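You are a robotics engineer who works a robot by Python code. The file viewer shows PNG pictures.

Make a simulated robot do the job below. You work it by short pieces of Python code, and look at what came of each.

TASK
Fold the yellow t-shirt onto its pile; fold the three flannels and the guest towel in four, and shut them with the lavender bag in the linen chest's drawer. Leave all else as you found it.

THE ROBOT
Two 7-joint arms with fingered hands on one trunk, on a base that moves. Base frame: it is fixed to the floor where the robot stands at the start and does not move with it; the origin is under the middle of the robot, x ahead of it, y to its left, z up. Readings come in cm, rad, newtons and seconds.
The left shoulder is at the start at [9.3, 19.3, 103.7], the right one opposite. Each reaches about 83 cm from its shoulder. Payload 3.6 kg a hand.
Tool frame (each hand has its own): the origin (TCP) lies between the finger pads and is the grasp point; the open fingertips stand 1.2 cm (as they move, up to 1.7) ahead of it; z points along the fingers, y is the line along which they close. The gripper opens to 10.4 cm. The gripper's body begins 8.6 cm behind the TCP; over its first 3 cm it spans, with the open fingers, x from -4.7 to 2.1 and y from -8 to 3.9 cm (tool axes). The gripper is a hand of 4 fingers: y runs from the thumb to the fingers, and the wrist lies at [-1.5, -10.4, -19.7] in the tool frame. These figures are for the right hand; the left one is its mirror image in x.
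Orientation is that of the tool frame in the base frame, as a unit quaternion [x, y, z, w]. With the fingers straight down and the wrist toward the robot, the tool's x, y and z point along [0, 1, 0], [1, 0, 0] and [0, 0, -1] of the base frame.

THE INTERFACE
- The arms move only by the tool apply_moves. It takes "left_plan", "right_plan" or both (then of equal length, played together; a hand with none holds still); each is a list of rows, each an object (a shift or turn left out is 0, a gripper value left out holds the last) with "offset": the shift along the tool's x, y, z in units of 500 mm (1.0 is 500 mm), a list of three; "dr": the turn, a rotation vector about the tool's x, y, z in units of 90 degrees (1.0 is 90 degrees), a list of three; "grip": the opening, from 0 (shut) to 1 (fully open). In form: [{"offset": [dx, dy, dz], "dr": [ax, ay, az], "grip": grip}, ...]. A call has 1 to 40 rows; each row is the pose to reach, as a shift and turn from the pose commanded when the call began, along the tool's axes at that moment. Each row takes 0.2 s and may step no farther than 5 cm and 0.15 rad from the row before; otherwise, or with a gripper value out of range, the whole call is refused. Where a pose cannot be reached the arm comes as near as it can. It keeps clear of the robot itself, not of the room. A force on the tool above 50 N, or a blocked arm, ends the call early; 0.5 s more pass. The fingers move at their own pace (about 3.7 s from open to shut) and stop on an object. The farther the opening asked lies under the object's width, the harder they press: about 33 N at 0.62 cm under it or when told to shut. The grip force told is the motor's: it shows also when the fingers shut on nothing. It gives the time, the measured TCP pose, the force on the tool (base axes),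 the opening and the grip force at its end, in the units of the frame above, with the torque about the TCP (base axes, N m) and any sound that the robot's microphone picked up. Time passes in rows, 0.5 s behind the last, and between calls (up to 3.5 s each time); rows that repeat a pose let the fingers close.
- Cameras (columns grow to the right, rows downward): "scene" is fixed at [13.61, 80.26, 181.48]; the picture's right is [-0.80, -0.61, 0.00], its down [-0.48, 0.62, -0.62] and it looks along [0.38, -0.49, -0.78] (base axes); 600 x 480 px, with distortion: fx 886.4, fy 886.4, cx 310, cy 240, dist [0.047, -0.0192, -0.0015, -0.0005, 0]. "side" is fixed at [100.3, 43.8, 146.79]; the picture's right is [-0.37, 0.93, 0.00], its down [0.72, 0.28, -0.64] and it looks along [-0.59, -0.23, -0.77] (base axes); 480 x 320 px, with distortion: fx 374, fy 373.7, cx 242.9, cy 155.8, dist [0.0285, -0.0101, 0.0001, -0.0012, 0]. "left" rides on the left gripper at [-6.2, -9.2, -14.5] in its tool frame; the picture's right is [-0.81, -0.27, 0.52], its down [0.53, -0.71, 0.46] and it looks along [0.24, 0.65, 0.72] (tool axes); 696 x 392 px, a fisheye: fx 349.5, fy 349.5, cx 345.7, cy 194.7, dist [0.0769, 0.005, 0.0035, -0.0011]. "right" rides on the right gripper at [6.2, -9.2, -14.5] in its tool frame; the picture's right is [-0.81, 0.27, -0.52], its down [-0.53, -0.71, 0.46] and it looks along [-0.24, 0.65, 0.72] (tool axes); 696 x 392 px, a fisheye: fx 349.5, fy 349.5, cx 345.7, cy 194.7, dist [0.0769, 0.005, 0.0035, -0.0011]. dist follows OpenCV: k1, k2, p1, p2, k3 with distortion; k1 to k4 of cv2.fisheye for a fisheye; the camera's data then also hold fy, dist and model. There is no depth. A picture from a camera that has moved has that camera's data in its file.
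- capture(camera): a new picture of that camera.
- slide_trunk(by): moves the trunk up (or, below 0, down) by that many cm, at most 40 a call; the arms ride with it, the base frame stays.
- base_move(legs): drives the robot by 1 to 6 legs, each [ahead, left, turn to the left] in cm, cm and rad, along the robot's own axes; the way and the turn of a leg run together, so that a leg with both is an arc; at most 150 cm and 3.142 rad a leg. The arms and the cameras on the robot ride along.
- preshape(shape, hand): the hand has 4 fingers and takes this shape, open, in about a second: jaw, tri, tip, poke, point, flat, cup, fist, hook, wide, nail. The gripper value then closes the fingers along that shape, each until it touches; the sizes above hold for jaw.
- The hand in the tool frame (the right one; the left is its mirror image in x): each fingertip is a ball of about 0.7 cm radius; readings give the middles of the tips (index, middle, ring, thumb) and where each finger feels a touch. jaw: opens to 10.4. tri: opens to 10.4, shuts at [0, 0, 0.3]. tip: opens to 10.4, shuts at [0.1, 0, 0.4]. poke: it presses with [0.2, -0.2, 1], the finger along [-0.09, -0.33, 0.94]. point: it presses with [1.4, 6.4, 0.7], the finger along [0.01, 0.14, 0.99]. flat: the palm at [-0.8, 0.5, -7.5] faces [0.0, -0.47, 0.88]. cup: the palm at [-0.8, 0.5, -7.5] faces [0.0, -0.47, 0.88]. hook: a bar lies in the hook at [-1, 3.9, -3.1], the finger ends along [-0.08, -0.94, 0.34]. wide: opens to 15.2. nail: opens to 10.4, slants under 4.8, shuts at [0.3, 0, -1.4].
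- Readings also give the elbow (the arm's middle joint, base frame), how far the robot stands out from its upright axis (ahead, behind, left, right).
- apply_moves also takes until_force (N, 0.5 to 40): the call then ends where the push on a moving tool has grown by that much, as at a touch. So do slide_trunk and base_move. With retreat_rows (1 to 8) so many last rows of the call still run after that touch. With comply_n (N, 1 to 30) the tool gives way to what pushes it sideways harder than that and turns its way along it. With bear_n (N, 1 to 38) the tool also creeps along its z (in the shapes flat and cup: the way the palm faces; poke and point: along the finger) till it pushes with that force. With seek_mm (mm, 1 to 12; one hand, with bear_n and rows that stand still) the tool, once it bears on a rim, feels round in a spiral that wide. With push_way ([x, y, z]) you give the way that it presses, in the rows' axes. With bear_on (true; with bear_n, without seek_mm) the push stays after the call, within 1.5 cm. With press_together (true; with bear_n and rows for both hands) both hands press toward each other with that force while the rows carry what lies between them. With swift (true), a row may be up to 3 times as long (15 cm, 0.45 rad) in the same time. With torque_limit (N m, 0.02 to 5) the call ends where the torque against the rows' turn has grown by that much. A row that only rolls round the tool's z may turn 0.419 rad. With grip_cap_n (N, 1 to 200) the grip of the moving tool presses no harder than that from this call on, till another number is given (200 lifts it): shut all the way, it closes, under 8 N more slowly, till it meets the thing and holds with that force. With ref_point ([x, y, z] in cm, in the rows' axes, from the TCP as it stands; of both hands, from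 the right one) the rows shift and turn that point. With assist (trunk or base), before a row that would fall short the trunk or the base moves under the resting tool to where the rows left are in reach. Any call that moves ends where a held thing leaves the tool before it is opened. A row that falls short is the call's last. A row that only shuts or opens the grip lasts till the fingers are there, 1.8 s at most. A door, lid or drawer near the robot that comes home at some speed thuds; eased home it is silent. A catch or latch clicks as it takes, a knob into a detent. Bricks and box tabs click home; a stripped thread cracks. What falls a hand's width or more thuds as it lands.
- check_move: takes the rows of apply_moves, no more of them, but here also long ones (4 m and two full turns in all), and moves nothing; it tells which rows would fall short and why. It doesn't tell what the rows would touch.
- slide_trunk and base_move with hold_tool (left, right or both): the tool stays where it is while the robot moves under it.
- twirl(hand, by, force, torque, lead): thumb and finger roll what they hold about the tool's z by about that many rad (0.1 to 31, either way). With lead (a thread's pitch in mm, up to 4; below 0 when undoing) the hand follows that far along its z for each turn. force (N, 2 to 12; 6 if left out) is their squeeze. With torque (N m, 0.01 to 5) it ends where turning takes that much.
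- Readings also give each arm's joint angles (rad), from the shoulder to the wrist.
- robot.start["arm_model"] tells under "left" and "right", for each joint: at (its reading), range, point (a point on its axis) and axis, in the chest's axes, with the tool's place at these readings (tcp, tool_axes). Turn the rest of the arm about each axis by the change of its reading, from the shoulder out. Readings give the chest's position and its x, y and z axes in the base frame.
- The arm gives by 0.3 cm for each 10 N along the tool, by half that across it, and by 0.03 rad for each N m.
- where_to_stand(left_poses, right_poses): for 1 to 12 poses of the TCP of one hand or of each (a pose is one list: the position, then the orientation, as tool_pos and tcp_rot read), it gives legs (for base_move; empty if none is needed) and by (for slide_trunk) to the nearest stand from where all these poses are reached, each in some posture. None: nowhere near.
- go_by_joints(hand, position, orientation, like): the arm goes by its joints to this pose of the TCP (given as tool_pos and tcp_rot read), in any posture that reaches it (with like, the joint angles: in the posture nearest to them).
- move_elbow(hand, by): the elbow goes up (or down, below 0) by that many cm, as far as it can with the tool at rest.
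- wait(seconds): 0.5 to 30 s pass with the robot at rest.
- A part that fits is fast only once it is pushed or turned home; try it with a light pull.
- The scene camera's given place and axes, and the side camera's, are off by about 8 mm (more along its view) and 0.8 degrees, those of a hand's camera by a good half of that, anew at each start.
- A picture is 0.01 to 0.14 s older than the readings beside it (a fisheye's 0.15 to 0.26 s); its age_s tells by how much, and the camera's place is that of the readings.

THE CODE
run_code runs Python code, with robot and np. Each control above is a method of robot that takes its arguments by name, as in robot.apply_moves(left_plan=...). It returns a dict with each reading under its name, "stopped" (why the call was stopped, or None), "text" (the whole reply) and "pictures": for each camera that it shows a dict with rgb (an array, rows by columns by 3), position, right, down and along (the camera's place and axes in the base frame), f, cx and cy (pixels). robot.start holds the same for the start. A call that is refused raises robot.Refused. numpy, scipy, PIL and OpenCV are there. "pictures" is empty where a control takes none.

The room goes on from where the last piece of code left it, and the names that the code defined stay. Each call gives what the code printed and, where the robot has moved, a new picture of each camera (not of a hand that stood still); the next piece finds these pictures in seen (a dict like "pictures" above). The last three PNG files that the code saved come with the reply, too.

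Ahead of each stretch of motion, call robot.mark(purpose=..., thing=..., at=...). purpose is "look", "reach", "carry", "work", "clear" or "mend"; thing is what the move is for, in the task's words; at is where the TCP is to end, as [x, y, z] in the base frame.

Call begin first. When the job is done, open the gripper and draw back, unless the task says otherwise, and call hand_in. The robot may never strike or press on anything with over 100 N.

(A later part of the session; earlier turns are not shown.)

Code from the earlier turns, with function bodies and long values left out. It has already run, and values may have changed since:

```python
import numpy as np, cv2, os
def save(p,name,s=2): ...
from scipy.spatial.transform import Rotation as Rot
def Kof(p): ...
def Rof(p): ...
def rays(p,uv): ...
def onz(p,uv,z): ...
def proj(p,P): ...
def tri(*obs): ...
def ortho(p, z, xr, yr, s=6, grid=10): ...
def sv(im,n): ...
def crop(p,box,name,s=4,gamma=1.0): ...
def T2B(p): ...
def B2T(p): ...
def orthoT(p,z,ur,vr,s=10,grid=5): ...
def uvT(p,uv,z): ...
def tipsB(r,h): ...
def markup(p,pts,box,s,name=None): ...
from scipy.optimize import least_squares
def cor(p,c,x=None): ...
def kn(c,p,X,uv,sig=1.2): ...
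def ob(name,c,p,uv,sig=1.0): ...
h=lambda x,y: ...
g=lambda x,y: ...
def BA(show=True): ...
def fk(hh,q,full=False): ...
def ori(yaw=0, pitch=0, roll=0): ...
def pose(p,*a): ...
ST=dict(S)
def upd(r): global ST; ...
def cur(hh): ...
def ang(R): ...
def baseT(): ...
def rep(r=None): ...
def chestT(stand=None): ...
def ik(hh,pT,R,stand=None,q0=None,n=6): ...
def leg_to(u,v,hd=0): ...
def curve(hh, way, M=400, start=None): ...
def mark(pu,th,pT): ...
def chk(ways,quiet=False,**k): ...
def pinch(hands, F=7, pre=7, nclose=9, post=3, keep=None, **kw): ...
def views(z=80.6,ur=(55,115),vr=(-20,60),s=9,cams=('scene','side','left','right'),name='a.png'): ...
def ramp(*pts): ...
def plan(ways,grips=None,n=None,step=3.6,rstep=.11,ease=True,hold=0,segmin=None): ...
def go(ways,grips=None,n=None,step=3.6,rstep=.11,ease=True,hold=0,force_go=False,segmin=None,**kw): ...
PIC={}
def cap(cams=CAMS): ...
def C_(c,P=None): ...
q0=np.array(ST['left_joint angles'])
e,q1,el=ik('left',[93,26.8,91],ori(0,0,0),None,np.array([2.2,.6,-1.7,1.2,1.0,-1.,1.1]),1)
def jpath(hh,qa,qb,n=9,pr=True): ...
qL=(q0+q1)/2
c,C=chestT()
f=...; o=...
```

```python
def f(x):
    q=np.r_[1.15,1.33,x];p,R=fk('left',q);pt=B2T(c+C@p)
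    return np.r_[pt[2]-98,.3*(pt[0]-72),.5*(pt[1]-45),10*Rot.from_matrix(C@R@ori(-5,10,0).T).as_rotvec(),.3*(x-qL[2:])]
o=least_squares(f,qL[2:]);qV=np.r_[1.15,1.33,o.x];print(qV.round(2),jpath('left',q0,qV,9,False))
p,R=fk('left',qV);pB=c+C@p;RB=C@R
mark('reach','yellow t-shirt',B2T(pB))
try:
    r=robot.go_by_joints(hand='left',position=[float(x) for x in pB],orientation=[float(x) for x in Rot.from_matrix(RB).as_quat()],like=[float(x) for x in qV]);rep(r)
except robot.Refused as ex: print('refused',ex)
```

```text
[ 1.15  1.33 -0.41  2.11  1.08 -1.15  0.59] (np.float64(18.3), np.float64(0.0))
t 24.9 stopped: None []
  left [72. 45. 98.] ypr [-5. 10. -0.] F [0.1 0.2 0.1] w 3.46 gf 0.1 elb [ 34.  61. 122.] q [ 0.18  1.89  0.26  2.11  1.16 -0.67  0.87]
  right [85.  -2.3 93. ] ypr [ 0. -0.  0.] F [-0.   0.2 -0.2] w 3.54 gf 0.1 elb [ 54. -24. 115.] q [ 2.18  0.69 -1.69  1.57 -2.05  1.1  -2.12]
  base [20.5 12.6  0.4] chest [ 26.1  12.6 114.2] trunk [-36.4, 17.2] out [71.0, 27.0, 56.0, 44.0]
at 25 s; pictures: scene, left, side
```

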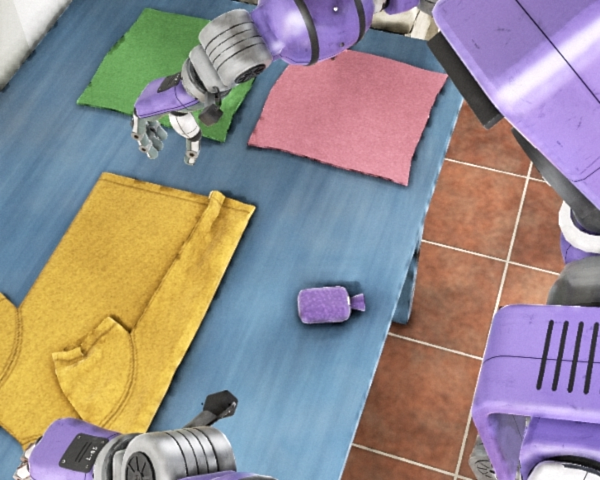

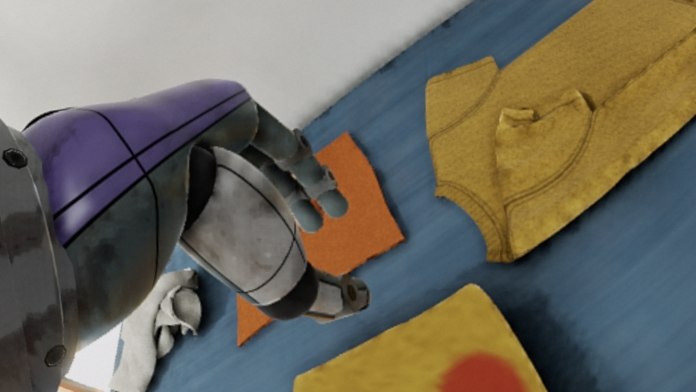

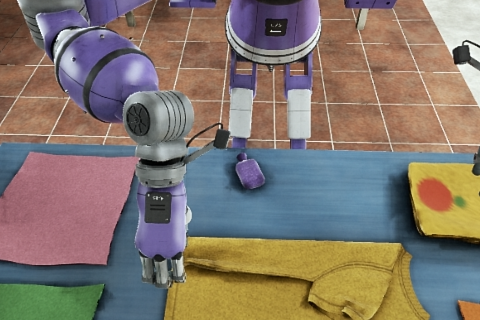

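```python
q0=np.array(ST['left_joint angles']);c,C=chestT()
for tgt,qs in[([80,38,98],[1.6,1.0,-1.0,1.8,1.1,-1.1,.7]),([84,34,98],[1.9,.8,-1.4,1.6,1.1,-1.1,.9]),([78,40,99],[1.5,1.1,-.9,1.9,1.1,-1.1,.7])]:
    e,qq,el=ik('left',tgt,ori(0,8,0),None,np.array(qs),1);print(tgt,e,qq,el,jpath('left',q0,qq,7))
```

```text
0.0 [72. 45. 98.] [-5. 10. -0.] [ 34.  61. 122.]
0.17 [72. 51. 98.] [ 4. 11. -2.] [ 31.  63. 118.]
0.33 [72. 53. 96.] [10. 10. -5.] [ 30.  63. 114.]
0.5 [73. 52. 95.] [12.  9. -7.] [ 32.  63. 110.]
0.67 [75. 48. 94.] [11.  7. -8.] [ 36.  62. 107.]
0.83 [78. 43. 95.] [ 6.  7. -6.] [ 40.  60. 106.]
1.0 [80. 38. 98.] [ 0.  8. -0.] [ 46.  57. 108.]
[80, 38, 98] 0.0 [ 1.72  1.   -0.98  1.88  0.9  -1.31  0.78] [ 45.  57. 108.] (np.float64(7.9), np.float64(3.7))
0.0 [72. 45. 98.] [-5. 10. -0.] [ 34.  61. 122.]
0.17 [72. 51. 97.] [ 7. 11. -4.] [ 31.  63. 118.]
0.33 [72. 53. 95.] [ 14.   9. -10.] [ 30.  63. 113.]
0.5 [75. 50. 93.] [ 16.   7. -14.] [ 33.  62. 108.]
0.67 [78. 45. 92.] [ 12.   5. -14.] [ 38.  60. 106.]
0.83 [81. 39. 94.] [  6.   6. -10.] [ 44.  58. 107.]
1.0 [84. 34. 98.] [ 0.  8. -0.] [ 49.  54. 112.]
[84, 34, 98] 0.0 [ 2.01  0.88 -1.34  1.72  0.94 -1.2   0.89] [ 49.  54. 112.] (np.float64(8.6), np.float64(5.7))
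0.0 [72. 45. 98.] [-5. 10. -0.] [ 34.  61. 122.]
0.17 [71. 50. 98.] [ 3. 11. -1.] [ 31.  63. 119.]
0.33 [71. 52. 97.] [ 9. 11. -3.] [ 30.  63. 115.]
0.5 [72. 52. 96.] [11.  9. -6.] [ 31.  63. 111.]
0.67 [74. 49. 96.] [10.  8. -6.] [ 34.  62. 108.]
0.83 [76. 45. 97.] [ 6.  7. -5.] [ 39.  61. 107.]
1.0 [78. 40. 99.] [ 1.  8. -0.] [ 43.  58. 108.]
[78, 40, 99] 0.0 [ 1.67  1.08 -0.89  1.94  0.95 -1.33  0.75] [ 43.  58. 108.] (np.float64(7.4), np.float64(2.2))
at 25 s; pictures: none, as the robot has not moved
```

```python
e,qq,el=ik('left',[79,39,99],ori(0,8,0),None,np.array([1.55,1.05,-.9,1.85,1.0,-1.2,.7]),1);print(qq,jpath('left',q0,qq,9,False))
ps=pose([79,39,99],0,8,0)
mark('reach','yellow t-shirt',[79,39,99])
try:
    r=robot.go_by_joints(hand='left',position=ps[:3],orientation=ps[3:],like=[float(x) for x in qq]);rep(r);print(r['text'][:400])
except robot.Refused as ex: print('refused',ex)
```

```text
[ 1.67  1.02 -0.89  1.91  0.92 -1.35  0.74] (np.float64(7.7), np.float64(3.0))
t 27.9 stopped: None []
  left [79. 39. 99.] ypr [0. 8. 0.] F [0.  0.1 0. ] w 3.46 gf 0.1 elb [ 45.  57. 107.] q [ 1.64  1.01 -0.83  1.91  0.91 -1.37  0.72]
  right [85.  -2.3 93. ] ypr [ 0. -0.  0.] F [0.3 0.2 0.2] w 3.54 gf 0.1 elb [ 54. -24. 115.] q [ 2.18  0.69 -1.69  1.57 -2.05  1.1  -2.12]
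  base [20.5 12.6  0.4] chest [ 26.1  12.6 114.2] trunk [-36.5, 17.1] out [71.0, 27.0, 52.0, 44.0]
time: 27.9
left_tool_pos: [62.01, 62.62, 99.05]
left_tcp_rot: [0.579, 0.812, 0.058, 0.041]
left_force: [0.0, 0.1, 0.0]
left_torque: [-0.01, 0.0, -0.02]
left_width: 3.46
left_finger_force: 0.1
left_shape: jaw
left_fingertips: [[-0.56, 2.52, 0.43], [1.13, 2.64, 0.4], [2.72, 2.63, 0.01], [-0.01, -2.69, 0.32]]
left_joint angles: [1.637, 1.009, -0.834, 1.911, 0.908, -1.37, 0.724]
left_elbow: [23.7, 68.
at 28 s; pictures: scene, left, side
```

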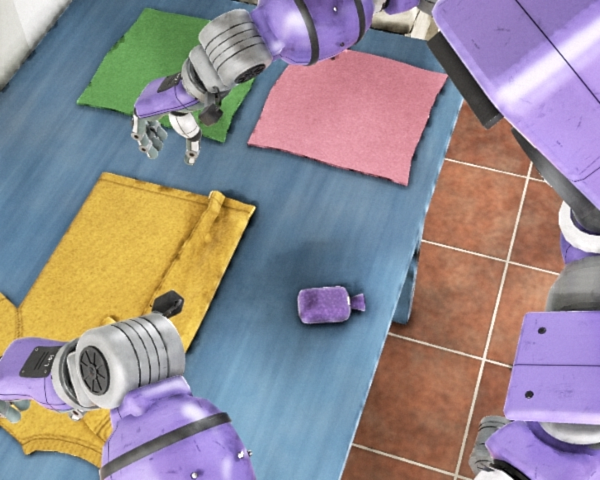

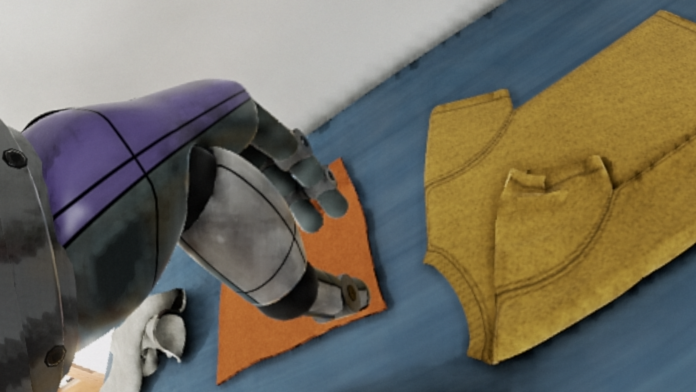

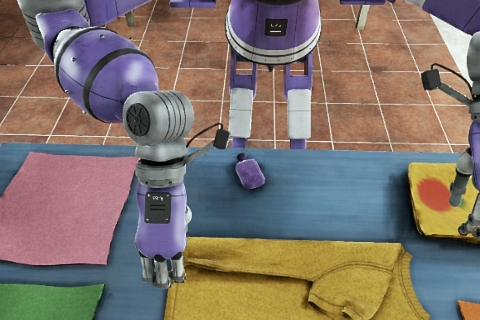

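```python
mark('reach','yellow t-shirt',[104.3,26.6,83])
r=robot.base_move(legs=[leg_to(31.5,12.6,0)]);rep(r)
W={'left':[([102,28.5,89],(0,2,0)),([104.3,26.6,83],(0,0,0))],'right':[([96.6,-2.1,88],(0,0,0)),([96.8,-2.0,83],(0,0,0))]}
r=go(W,{'left':3.0,'right':3.0})
cap();views(80.4,(75,115),(-15,45),12)
```

```text
t 29.4 stopped: None []
  left [90.2 38.7 99. ] ypr [-0.  8. -0.] F [0.2 0.  0. ] w 3.46 gf 0.0 elb [ 56.  57. 107.] q [ 1.64  1.01 -0.83  1.91  0.91 -1.37  0.72]
  right [95.8 -2.6 93. ] ypr [-0. -0.  0.] F [ 0.4 -0.  -0.1] w 3.54 gf 0.2 elb [ 65. -24. 115.] q [ 2.18  0.69 -1.69  1.57 -2.05  1.1  -2.12]
  base [31.1 13.   0.2] chest [ 37.1  12.6 114.2] trunk [-36.5, 17.1] out [71.0, 27.0, 52.0, 44.0]
t 31.9 stopped: None []
  left [104.3  26.6  83. ] ypr [-0.  0. -0.] F [ 0.1 -0.1  0. ] w 2.91 gf 0.0 elb [ 67.  39. 102.] q [ 1.7   0.32 -1.04  0.93  0.7  -1.07  0.57]
  right [96.8 -2.  83. ] ypr [-0. -0.  0.] F [0.1 0.1 0.2] w 3.04 gf 0.0 elb [ 66. -22. 110.] q [ 2.    0.62 -1.74  1.45 -2.21  0.95 -2.04]
  base [31.2 13.   0.2] chest [ 37.1  12.6 114.2] trunk [-36.5, 17.1] out [79.0, 27.0, 34.0, 42.0]
at 32 s; pictures: scene, right, left, side, a.png
```

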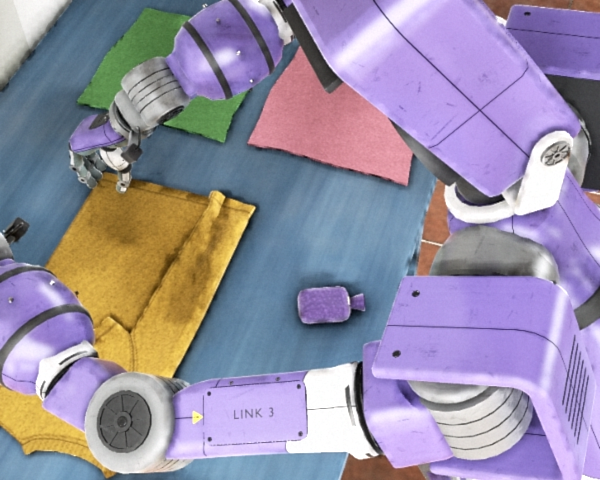

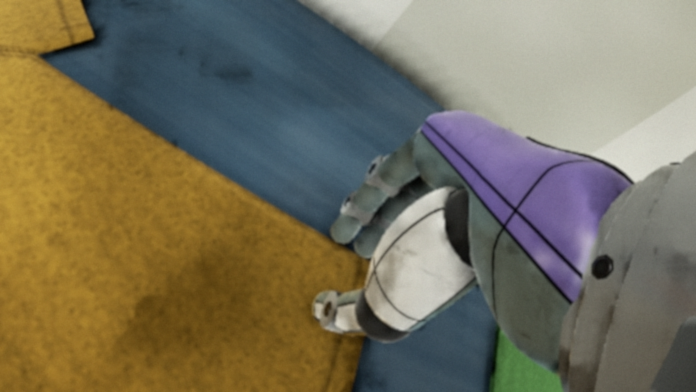

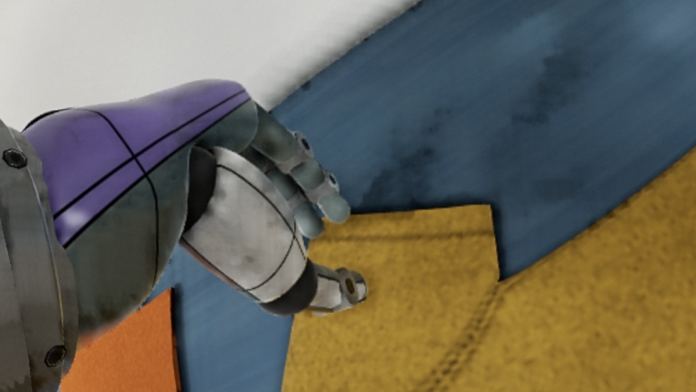

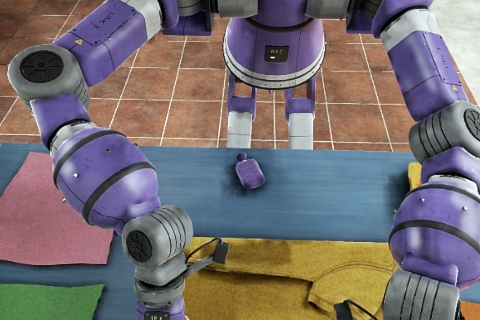

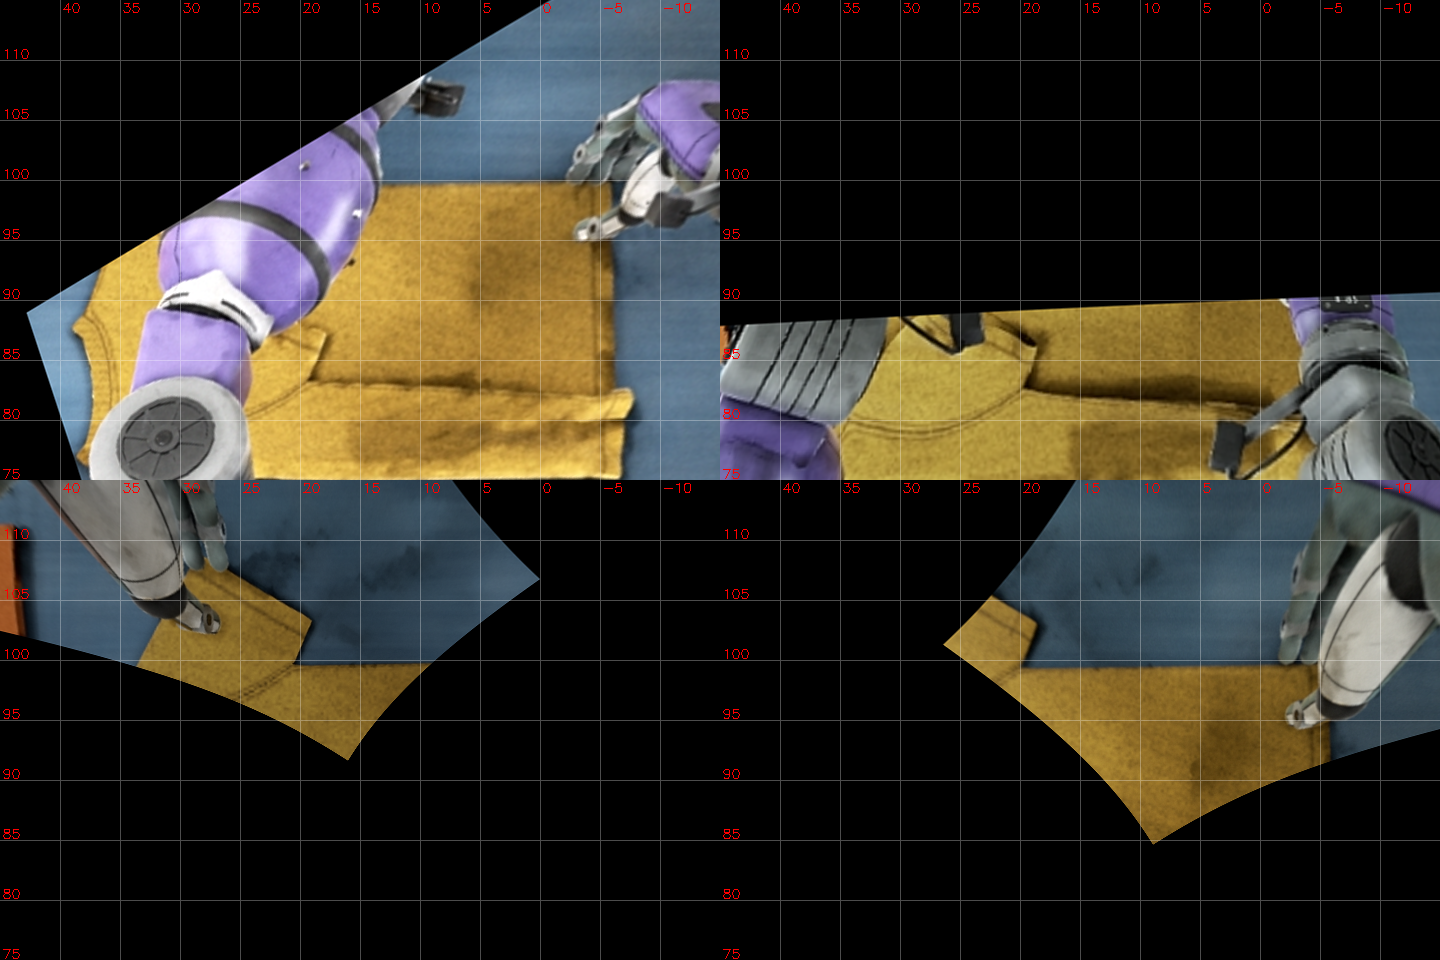

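```python
mark('work','yellow t-shirt',[102.5,26.6,81.3])
r=pinch(['left','right'],pre=6,nclose=8,post=2,keep={'left':-1.4,'right':-1.4})
W={'left':[([99.5,26.6,87.3],(0,4,0)),([92,26.6,90.5],(0,14,0)),([85.5,26.6,87.7],(0,22,0)),([82.2,26.6,84],(0,26,0))],
   'right':[([94.6,-2.0,83.3],(0,4,0)),([92.6,-2.1,84.8],(0,14,0)),([90,-2.1,84.3],(0,24,0)),([88.6,-2.1,82.9],(0,30,0))]}
print(chk(W,step=2.4))
```

```text
t 35.5 stopped: stopped in row 16 (right hand): the held thing left the tool; the commanded pose is now the measured one []
  left [102.8  26.5  81.4] ypr [-0.  1. -0.] F [ 0.6 -0.   2.7] w 0.0 gf 28.1 elb [ 66.  41. 101.] q [ 1.64  0.37 -1.04  1.04  0.66 -1.06  0.63]
  right [95.1 -1.9 81.3] ypr [0. 1. 0.] F [-1.4  0.7  7.8] w 0.0 gf 0.0 elb [ 65. -23. 109.] q [ 1.97  0.65 -1.75  1.52 -2.3   0.95 -1.96]
  base [31.2 13.   0.2] chest [ 36.9  12.6 114.2] trunk [-36.5, 17.1] out [76.0, 27.0, 36.0, 43.0]
14 rows: ['right hand would fall short: row 10, 11, 12, 13, 14 (row 10: joint 5 at its end (1 is at the shoulder); short by 0.4 cm and 0.035 rad; another posture of the arm reaches the last pose; with assist the robot looks for a place from which the rows are in reach)']
False
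at 36 s; pictures: scene, right, left, side
```

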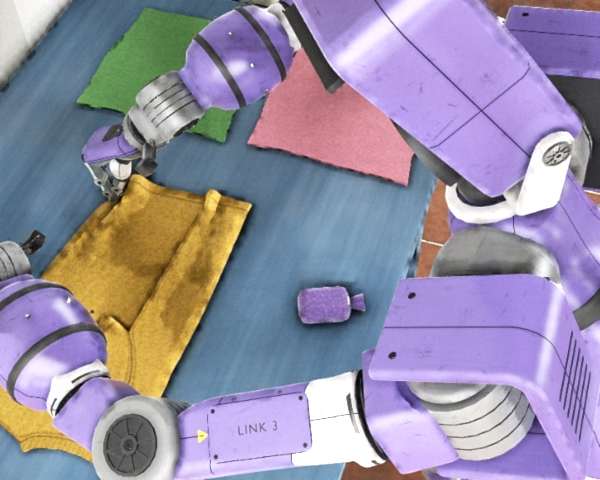

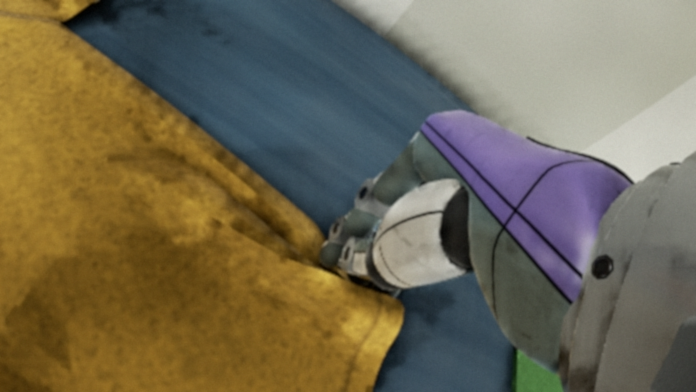

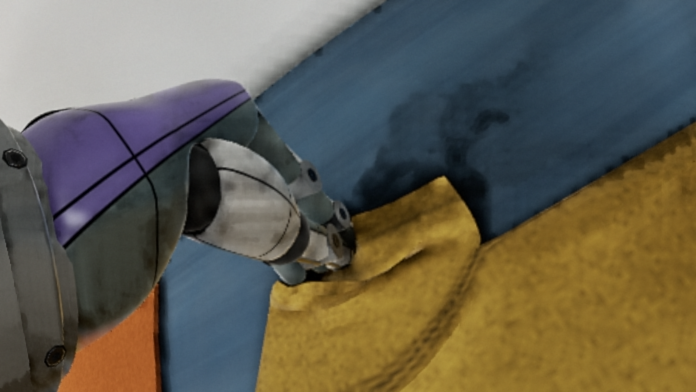

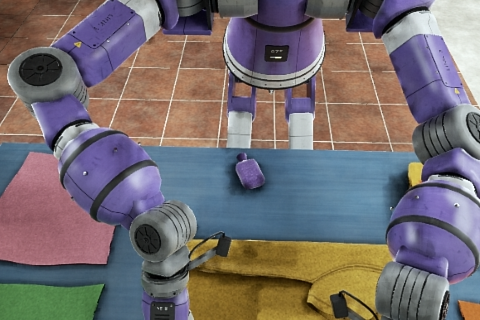

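```python
print(ST['left_fingertips'],ST['right_fingertips']);print(r['text'])
cap()
sv(np.hstack([markup(PIC['left'],tipsB(ST,'left'),(220,130,520,392),2.5),markup(PIC['right'],tipsB(ST,'right'),(180,130,480,392),2.5)]),'b.png')
crop(PIC['scene'],(40,120,280,300),'c.png',5)
views(80.4,(70,115),(-15,45),12)
```

```text
[[-0.56, 0.46, 0.35], [1.1, 0.03, 0.33], [2.84, -0.08, 0.1], [0.13, -0.5, 0.38]] [[0.68, 0.52, 0.44], [-1.24, 0.36, 0.42], [-2.68, -0.01, -0.05], [-0.13, 0.79, -0.11]]
time: 35.5
left_tool_pos: [88.6, 58.52, 81.44]
left_tcp_rot: [0.581, 0.814, 0.005, 0.007]
left_force: [0.6, 0.2, 2.7]
left_mean force: [2.66, 0.68, 10.49]
left_torque: [0.0, 0.01, -0.01]
left_width: 0.0
left_finger_force: 28.1
left_shape: jaw
left_fingertips: [[-0.56, 0.46, 0.35], [1.1, 0.03, 0.33], [2.84, -0.08, 0.1], [0.13, -0.5, 0.38]]
left_joint angles: [1.637, 0.368, -1.042, 1.044, 0.656, -1.065, 0.628]
left_elbow: [49.3, 60.1, 100.9]
right_tool_pos: [90.49, 29.17, 81.32]
right_tcp_rot: [0.58, 0.815, 0.005, 0.001]
right_force: [-1.5, 0.2, 7.8]
right_mean force: [0.83, 0.88, 4.2]
right_torque: [-0.07, -0.02, -0.03]
right_width: 0.0
right_finger_force: 0.0
right_shape: jaw
right_fingertips: [[0.68, 0.52, 0.44], [-1.24, 0.36, 0.42], [-2.68, -0.01, -0.05], [-0.13, 0.79, -0.11]]
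right_joint angles: [1.967, 0.653, -1.754, 1.525, -2.295, 0.951, -1.965]
right_elbow: [69.0, -0.8, 108.9]
left joints allow a turn about the tool's z of: [0.873, -1.047]
right joints allow a turn about the tool's z of: [1.745, -0.524]
trunk travel left (down, up): [-36.5, 17.1]
robot x, y, heading: [25.24, 22.43, 0.335]
stands out: [76.0, 27.0, 36.0, 43.0]
chest position: [30.82, 23.97, 114.2]
chest axes: [[0.8127, 0.2813, -0.5103], [-0.3271, 0.945, 0.0], [0.4822, 0.1669, 0.86]]
stopped in row 16 (right hand): the held thing left the tool; the commanded pose is now the measured one
at 38 s; pictures: b.png, c.png, a.png
```

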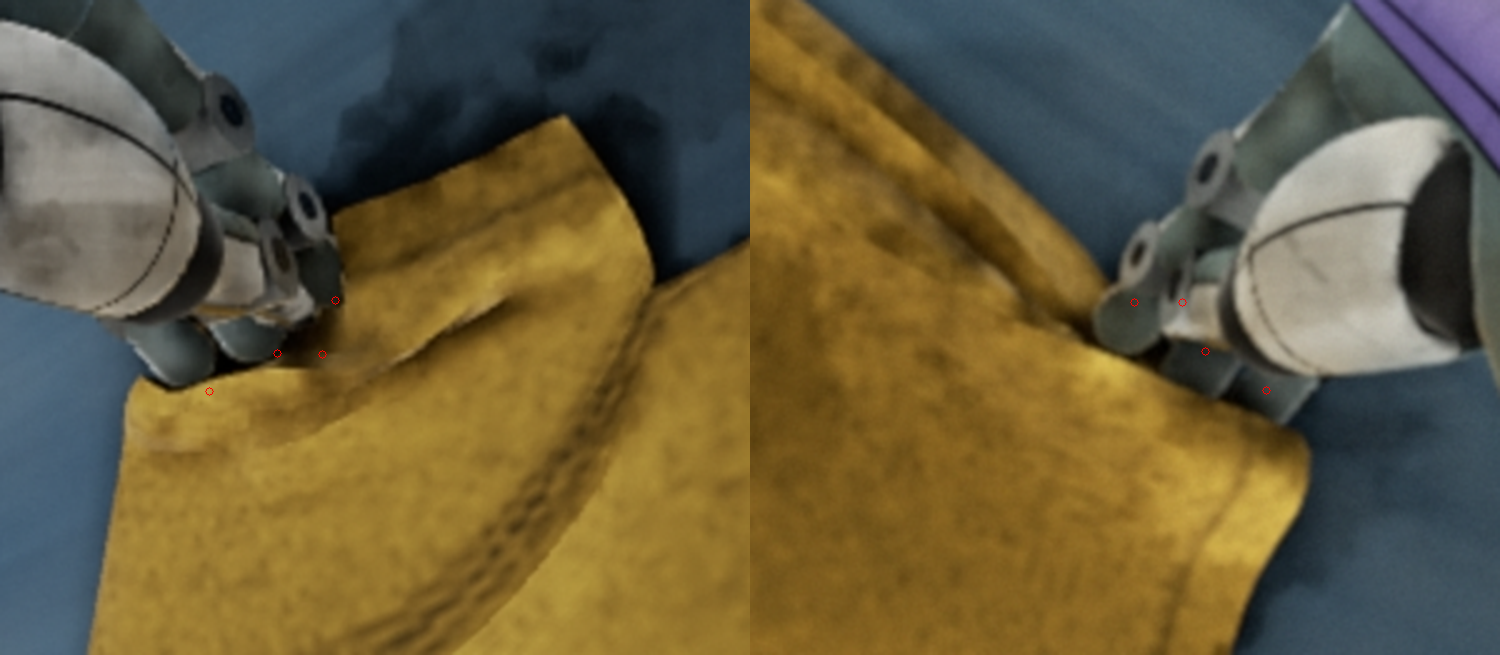

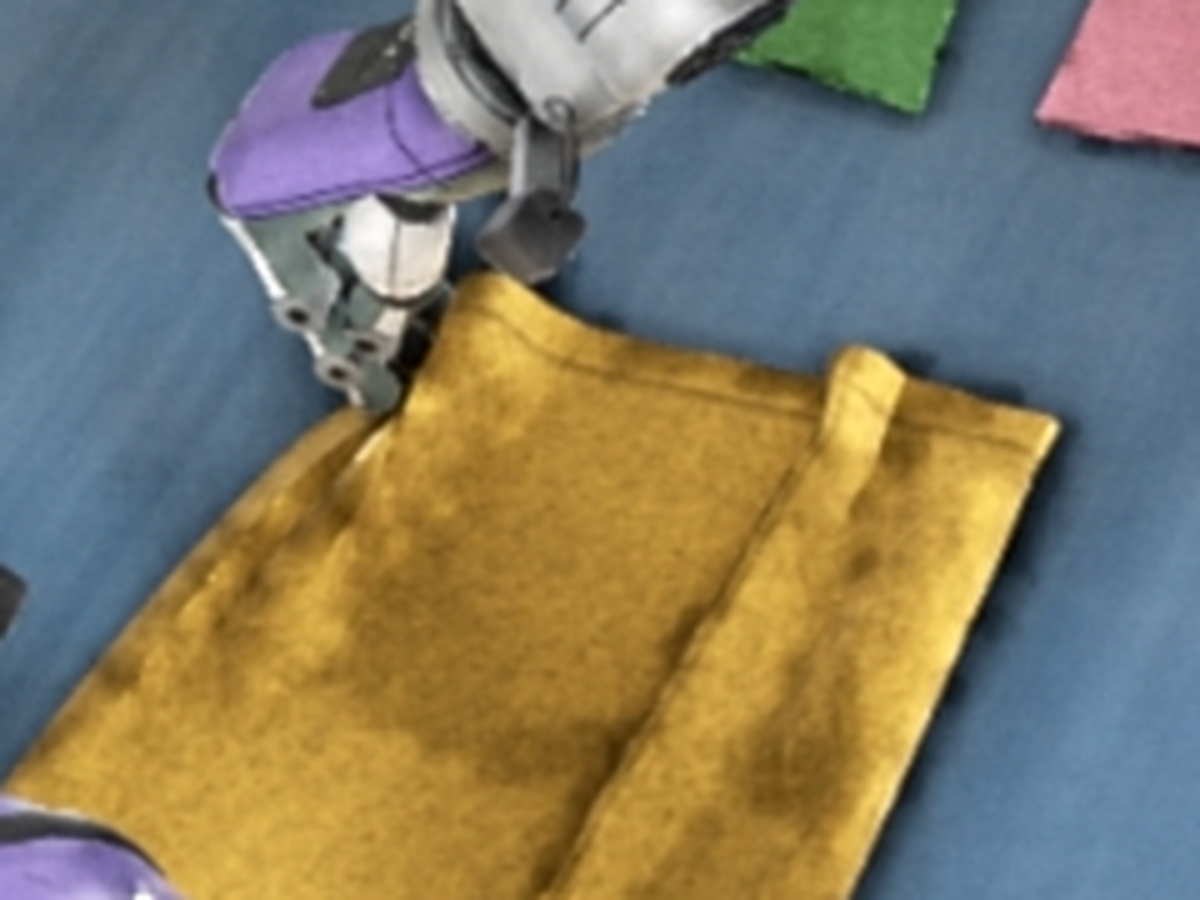

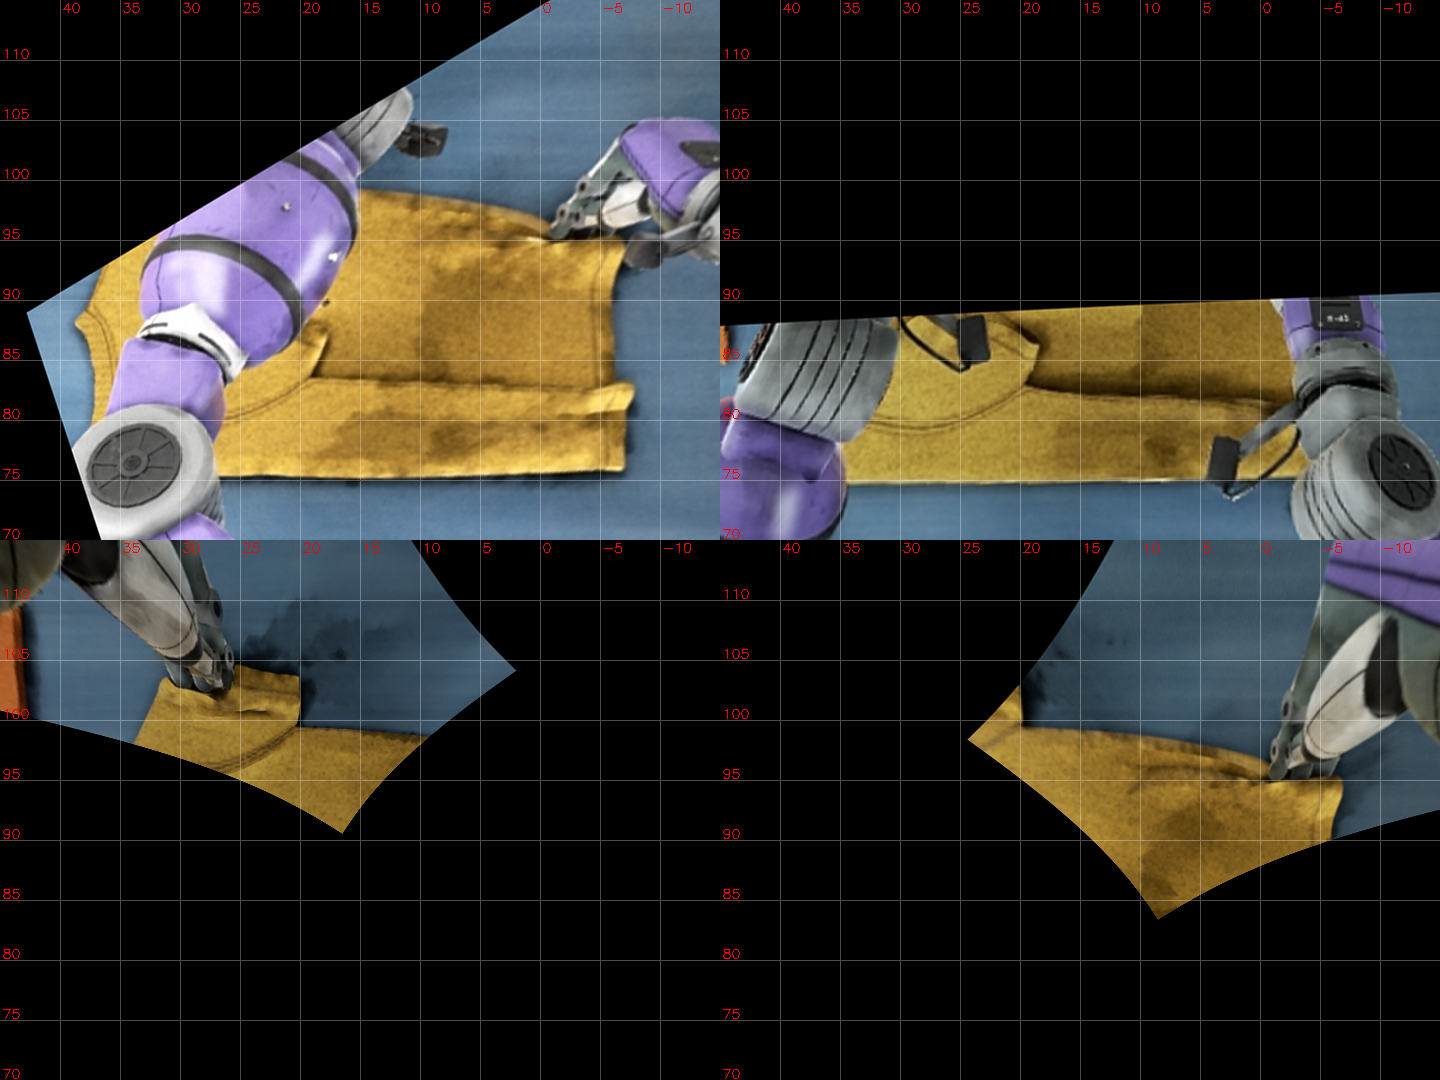

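```python
mark('mend','yellow t-shirt',[102.5,26.8,84.5])
W={'left':[([103.2,26.6,83.6],(0,2,0)),([102.8,26.8,84.3],(0,2.5,0))],'right':[([95.6,-1.9,83.6],(0,2,0)),([94.9,-1.9,84.3],(0,2.5,0))]}
gg=ramp((0,0),(.4,1),(1.5,4.2))
r=go(W,{'left':gg,'right':gg},segmin=[3,5],ease=False)
cap();views(80.4,(80,115),(-15,45),12)
```

```text
t 40.8 stopped: None []
  left [102.9  26.8  84.2] ypr [-0.  3.  0.] F [0.  0.1 0.1] w 4.03 gf 0.1 elb [ 66.  42. 102.] q [ 1.66  0.4  -1.03  1.13  0.64 -1.12  0.65]
  right [95.  -2.  84.4] ypr [-0.  2.  0.] F [0.3 0.1 0.1] w 3.98 gf 0.1 elb [ 65. -24. 110.] q [ 2.01  0.69 -1.73  1.6  -2.29  1.   -1.96]
  base [31.2 13.   0.2] chest [ 37.1  12.6 114.2] trunk [-36.5, 17.1] out [78.0, 27.0, 37.0, 44.0]
at 41 s; pictures: scene, right, left, side, a.png
```

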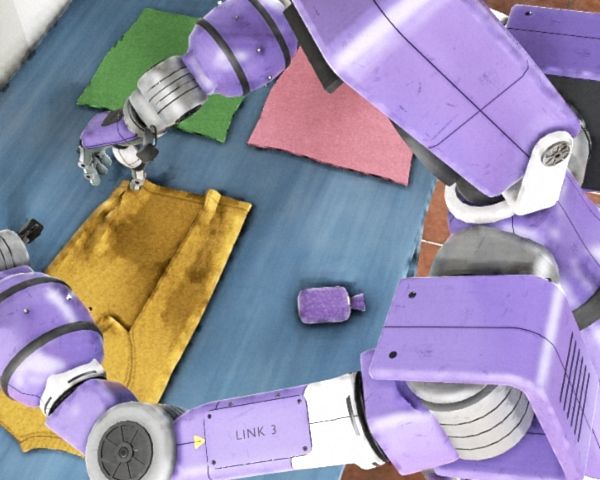

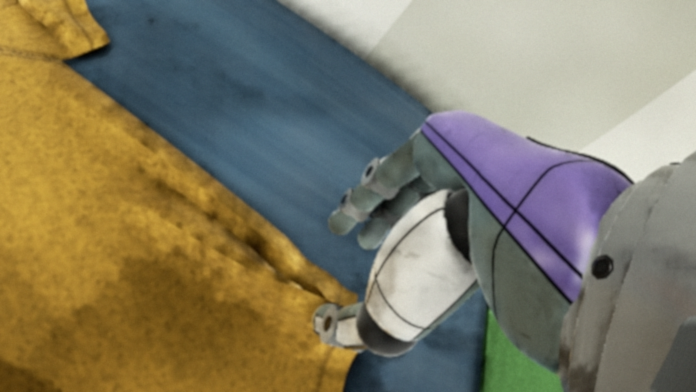

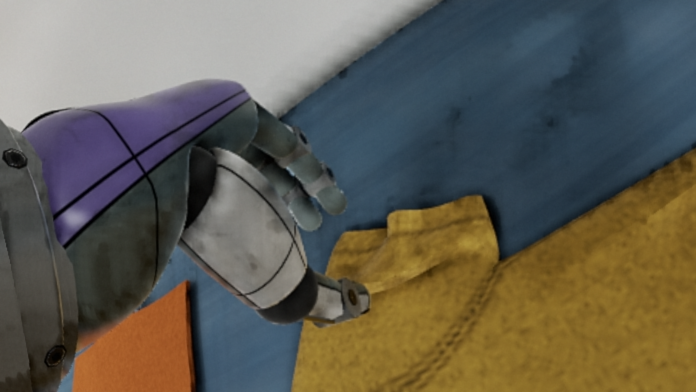

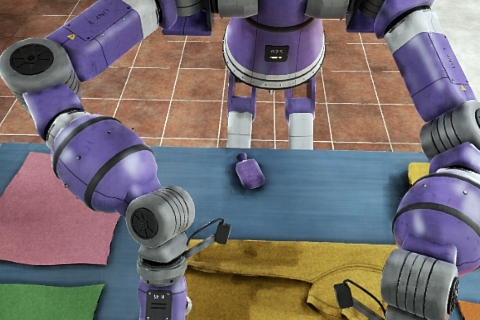

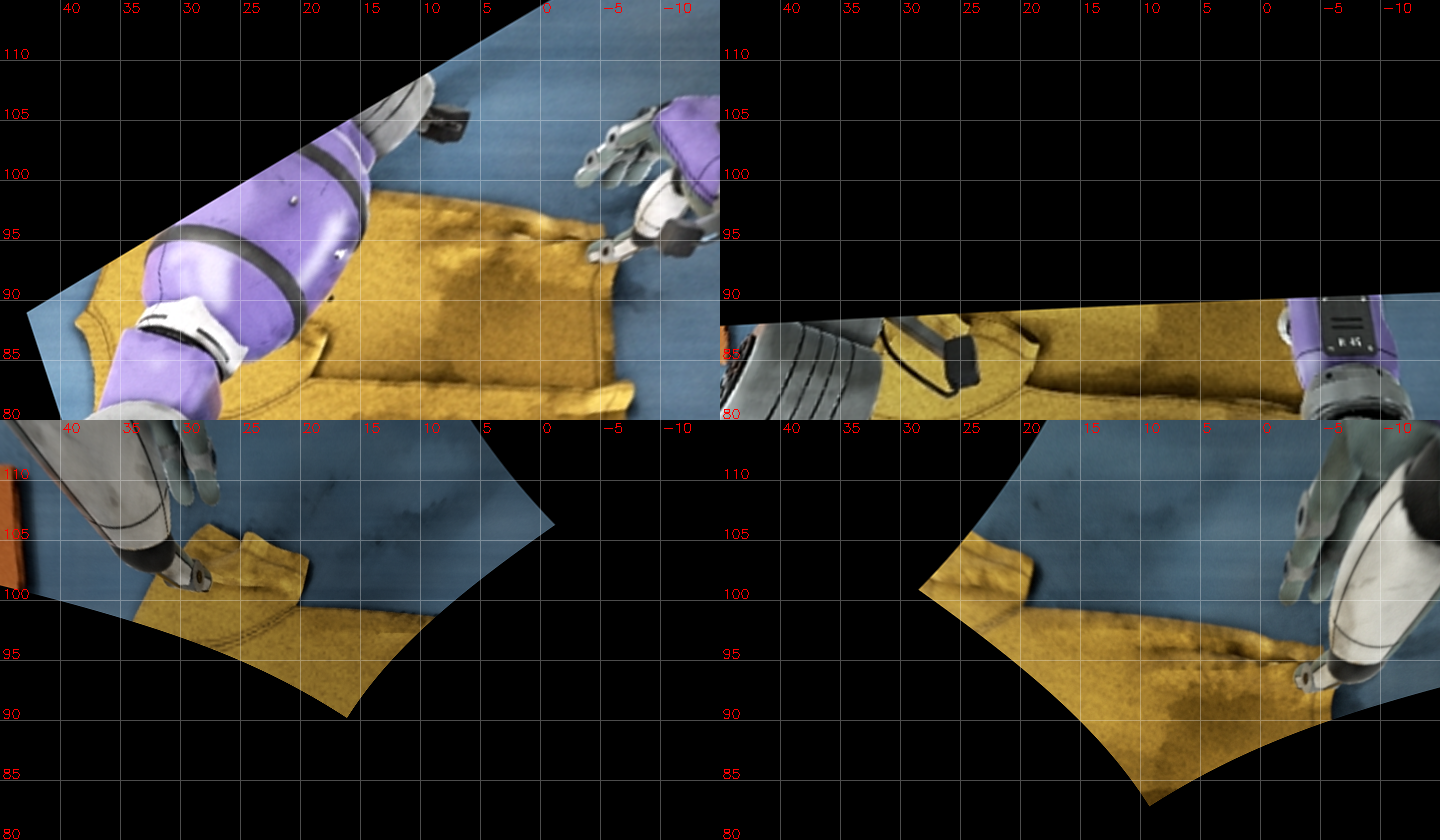

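```python
mark('mend','yellow t-shirt',[102.3,26.8,81.3])
W={'left':[([102.3,26.8,82.2],(0,2.5,0))],'right':[([93.5,-1.9,82.2],(0,2.5,0))]}
r=go(W,{'left':3.4,'right':3.1},n=3,ease=False)
r=pinch(['left','right'],F=8,pre=7,nclose=9,post=3,grip_cap_n=16)
print(ST['left_fingertips'],ST['right_fingertips'])
cap()
sv(np.hstack([markup(PIC['left'],tipsB(ST,'left'),(220,130,520,392),2.5),markup(PIC['right'],tipsB(ST,'right'),(180,130,480,392),2.5)]),'b.png')
```

```text
t 41.9 stopped: None []
  left [102.3  26.8  82.2] ypr [-0.  2. -0.] F [ 0.1 -0.1  0.2] w 3.3 gf 0.1 elb [ 66.  42. 100.] q [ 1.62  0.41 -1.03  1.13  0.63 -1.09  0.66]
  right [93.5 -1.9 82.1] ypr [-0.  3. -0.] F [0.2 0.  0.2] w 3.07 gf 0.1 elb [ 64. -25. 109.] q [ 1.97  0.7  -1.75  1.65 -2.38  1.   -1.88]
  base [31.2 13.   0.2] chest [ 37.   12.6 114.2] trunk [-36.5, 17.1] out [77.0, 27.0, 37.0, 44.0]
t 47.2 stopped: None []
  left [102.4  26.7  81.2] ypr [-0.  3. -1.] F [-0.3 -0.3  8.7] w 0.99 gf 16.2 elb [ 65.  42. 100.] q [ 1.6   0.4  -1.02  1.11  0.62 -1.05  0.66]
  right [93.5 -1.8 81.2] ypr [-0.  3. -0.] F [-0.3  0.2  7.4] w 1.01 gf 15.9 elb [ 64. -24. 108.] q [ 1.94  0.7  -1.75  1.63 -2.41  0.98 -1.87]
  base [31.2 13.   0.2] chest [ 36.9  12.6 114.2] trunk [-36.5, 17.1] out [76.0, 27.0, 37.0, 44.0]
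[[-0.53, 1.22, 0.34], [1.08, 0.97, 0.27], [2.77, 0.83, 0.03], [-0.16, -0.43, -0.04]] [[0.62, 1.09, 0.36], [-1.15, 1.07, 0.32], [-2.77, 0.71, 0.15], [0.1, -0.46, 0.07]]
at 47 s; pictures: scene, right, left, side, b.png
```

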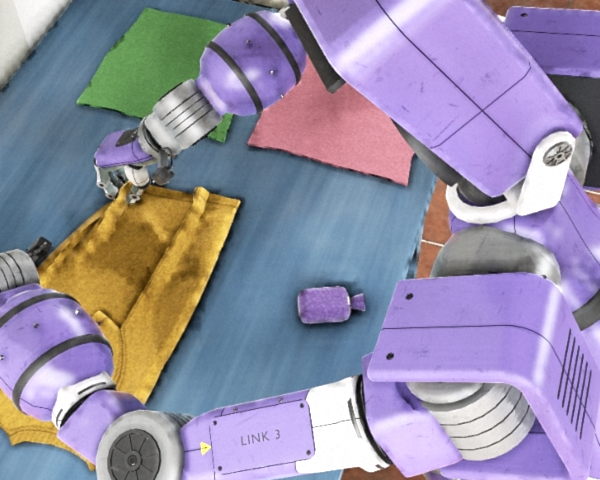

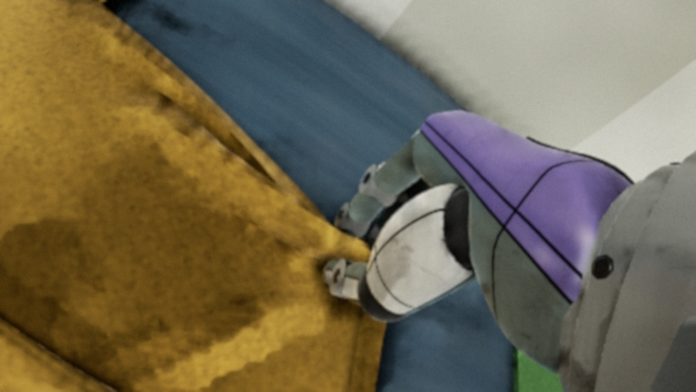

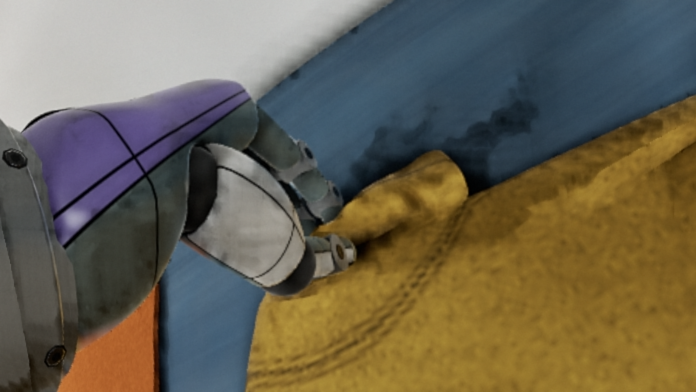

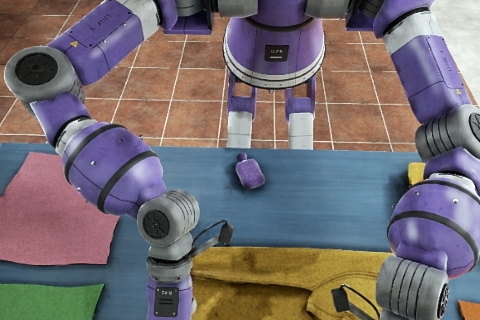

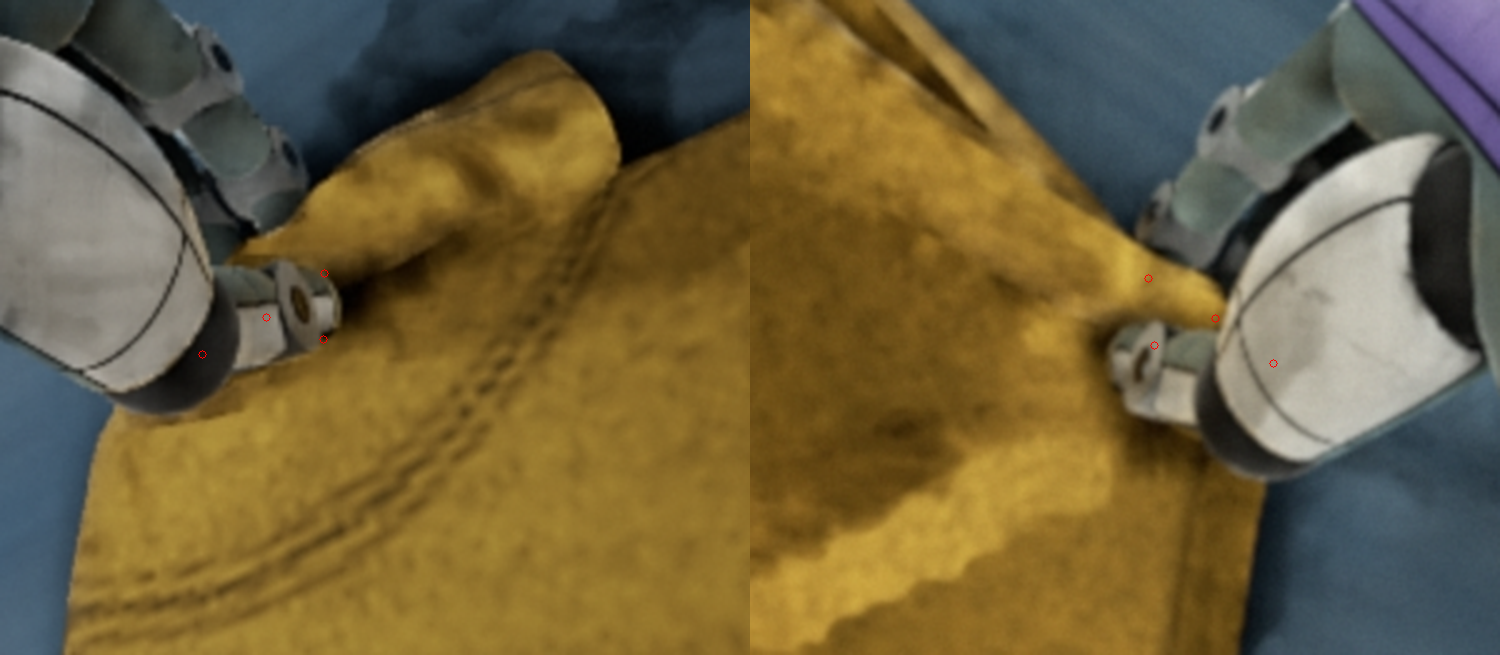

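```python
views(80.6,(70,110),(-15,45),12,cams=('scene','side'))
for pp in (30,22,15):
    W={'left':[([100,26.7,86],(0,5,0)),([94,26.7,88.5],(0,14,0)),([89,26.7,86.5],(0,22,0)),([86.8,26.7,84],(0,26,0))],
       'right':[([93.6,-1.8,82],(0,5,0)),([93.3,-1.8,82.8],(0,pp*.5,0)),([92.8,-1.8,82.8],(0,pp*.8,0)),([92.5,-1.8,82.5],(0,pp,0))]}
    print(pp,chk(W,step=2.4))
```

```text
11 rows: ['right hand would fall short: row 9, 10, 11 (row 9: joint 5 at its end (1 is at the shoulder); short by 0.4 cm and 0.105 rad; another posture of the arm reaches the last pose; with assist the robot looks for a place from which the rows are in reach)']
30 False
11 rows: ['right hand would fall short: row 11 (row 11: joint 5 at its end (1 is at the shoulder); short by 0.3 cm and 0.052 rad; another posture of the arm reaches the last pose; with assist the robot looks for a place from which the rows are in reach)']
22 False
11 rows: ['every row is in reach']
15 True
at 47 s; pictures: scene, side, a.png
```

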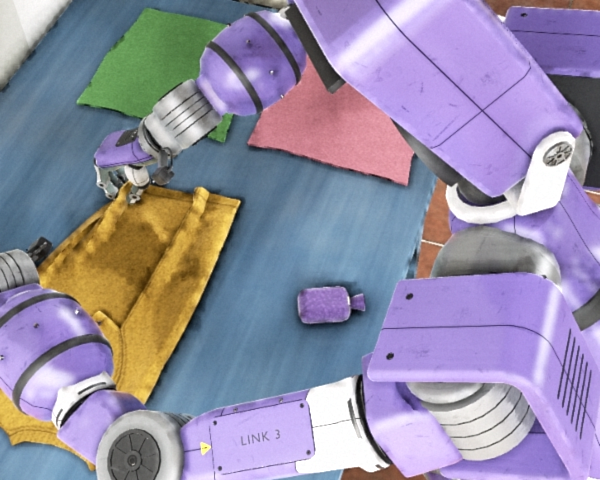

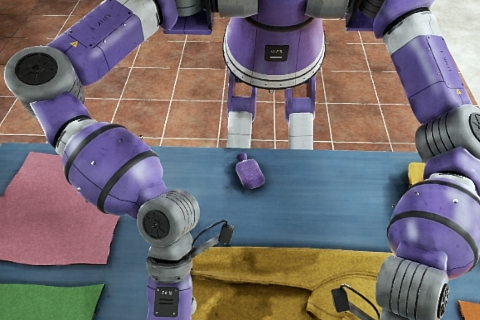

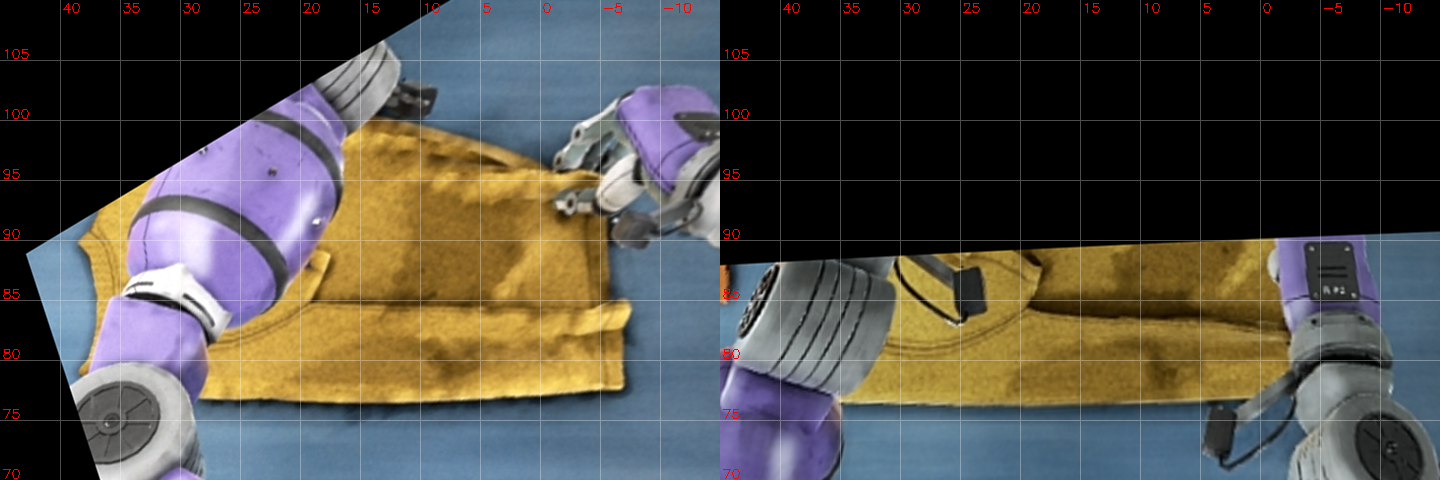

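```python
pp=13
W={'left':[([100,26.7,86],(0,5,0)),([94,26.7,88.5],(0,14,0)),([89,26.7,86.5],(0,22,0)),([86.5,26.7,83.8],(0,26,0))],
   'right':[([93.6,-1.8,82.2],(0,5,0)),([93.0,-1.8,83.2],(0,pp*.5,0)),([92.2,-1.8,83.2],(0,pp*.8,0)),([91.7,-1.8,82.7],(0,pp,0))]}
mark('work','yellow t-shirt',[86.5,26.7,83.8])
r=go(W,step=2.2)
cap();views(80.8,(70,110),(-15,45),12)
```

```text
t 50.1 stopped: None []
  left [86.4 26.7 83.7] ypr [-0. 26.  1.] F [ 0.1 -0.3  0.2] w 0.78 gf 16.3 elb [54. 53. 96.] q [ 1.18  0.82 -1.06  2.14 -0.07 -1.24  1.24]
  right [91.6 -1.8 82.6] ypr [-0. 13.  0.] F [0.  0.4 0.3] w 0.81 gf 16.0 elb [ 62. -27. 108.] q [ 1.89  0.79 -1.74  1.85 -2.72  1.04 -1.66]
  base [31.2 13.   0.2] chest [ 37.   12.6 114.2] trunk [-36.5, 17.1] out [65.0, 27.0, 48.0, 46.0]
at 51 s; pictures: scene, right, left, side, a.png
```

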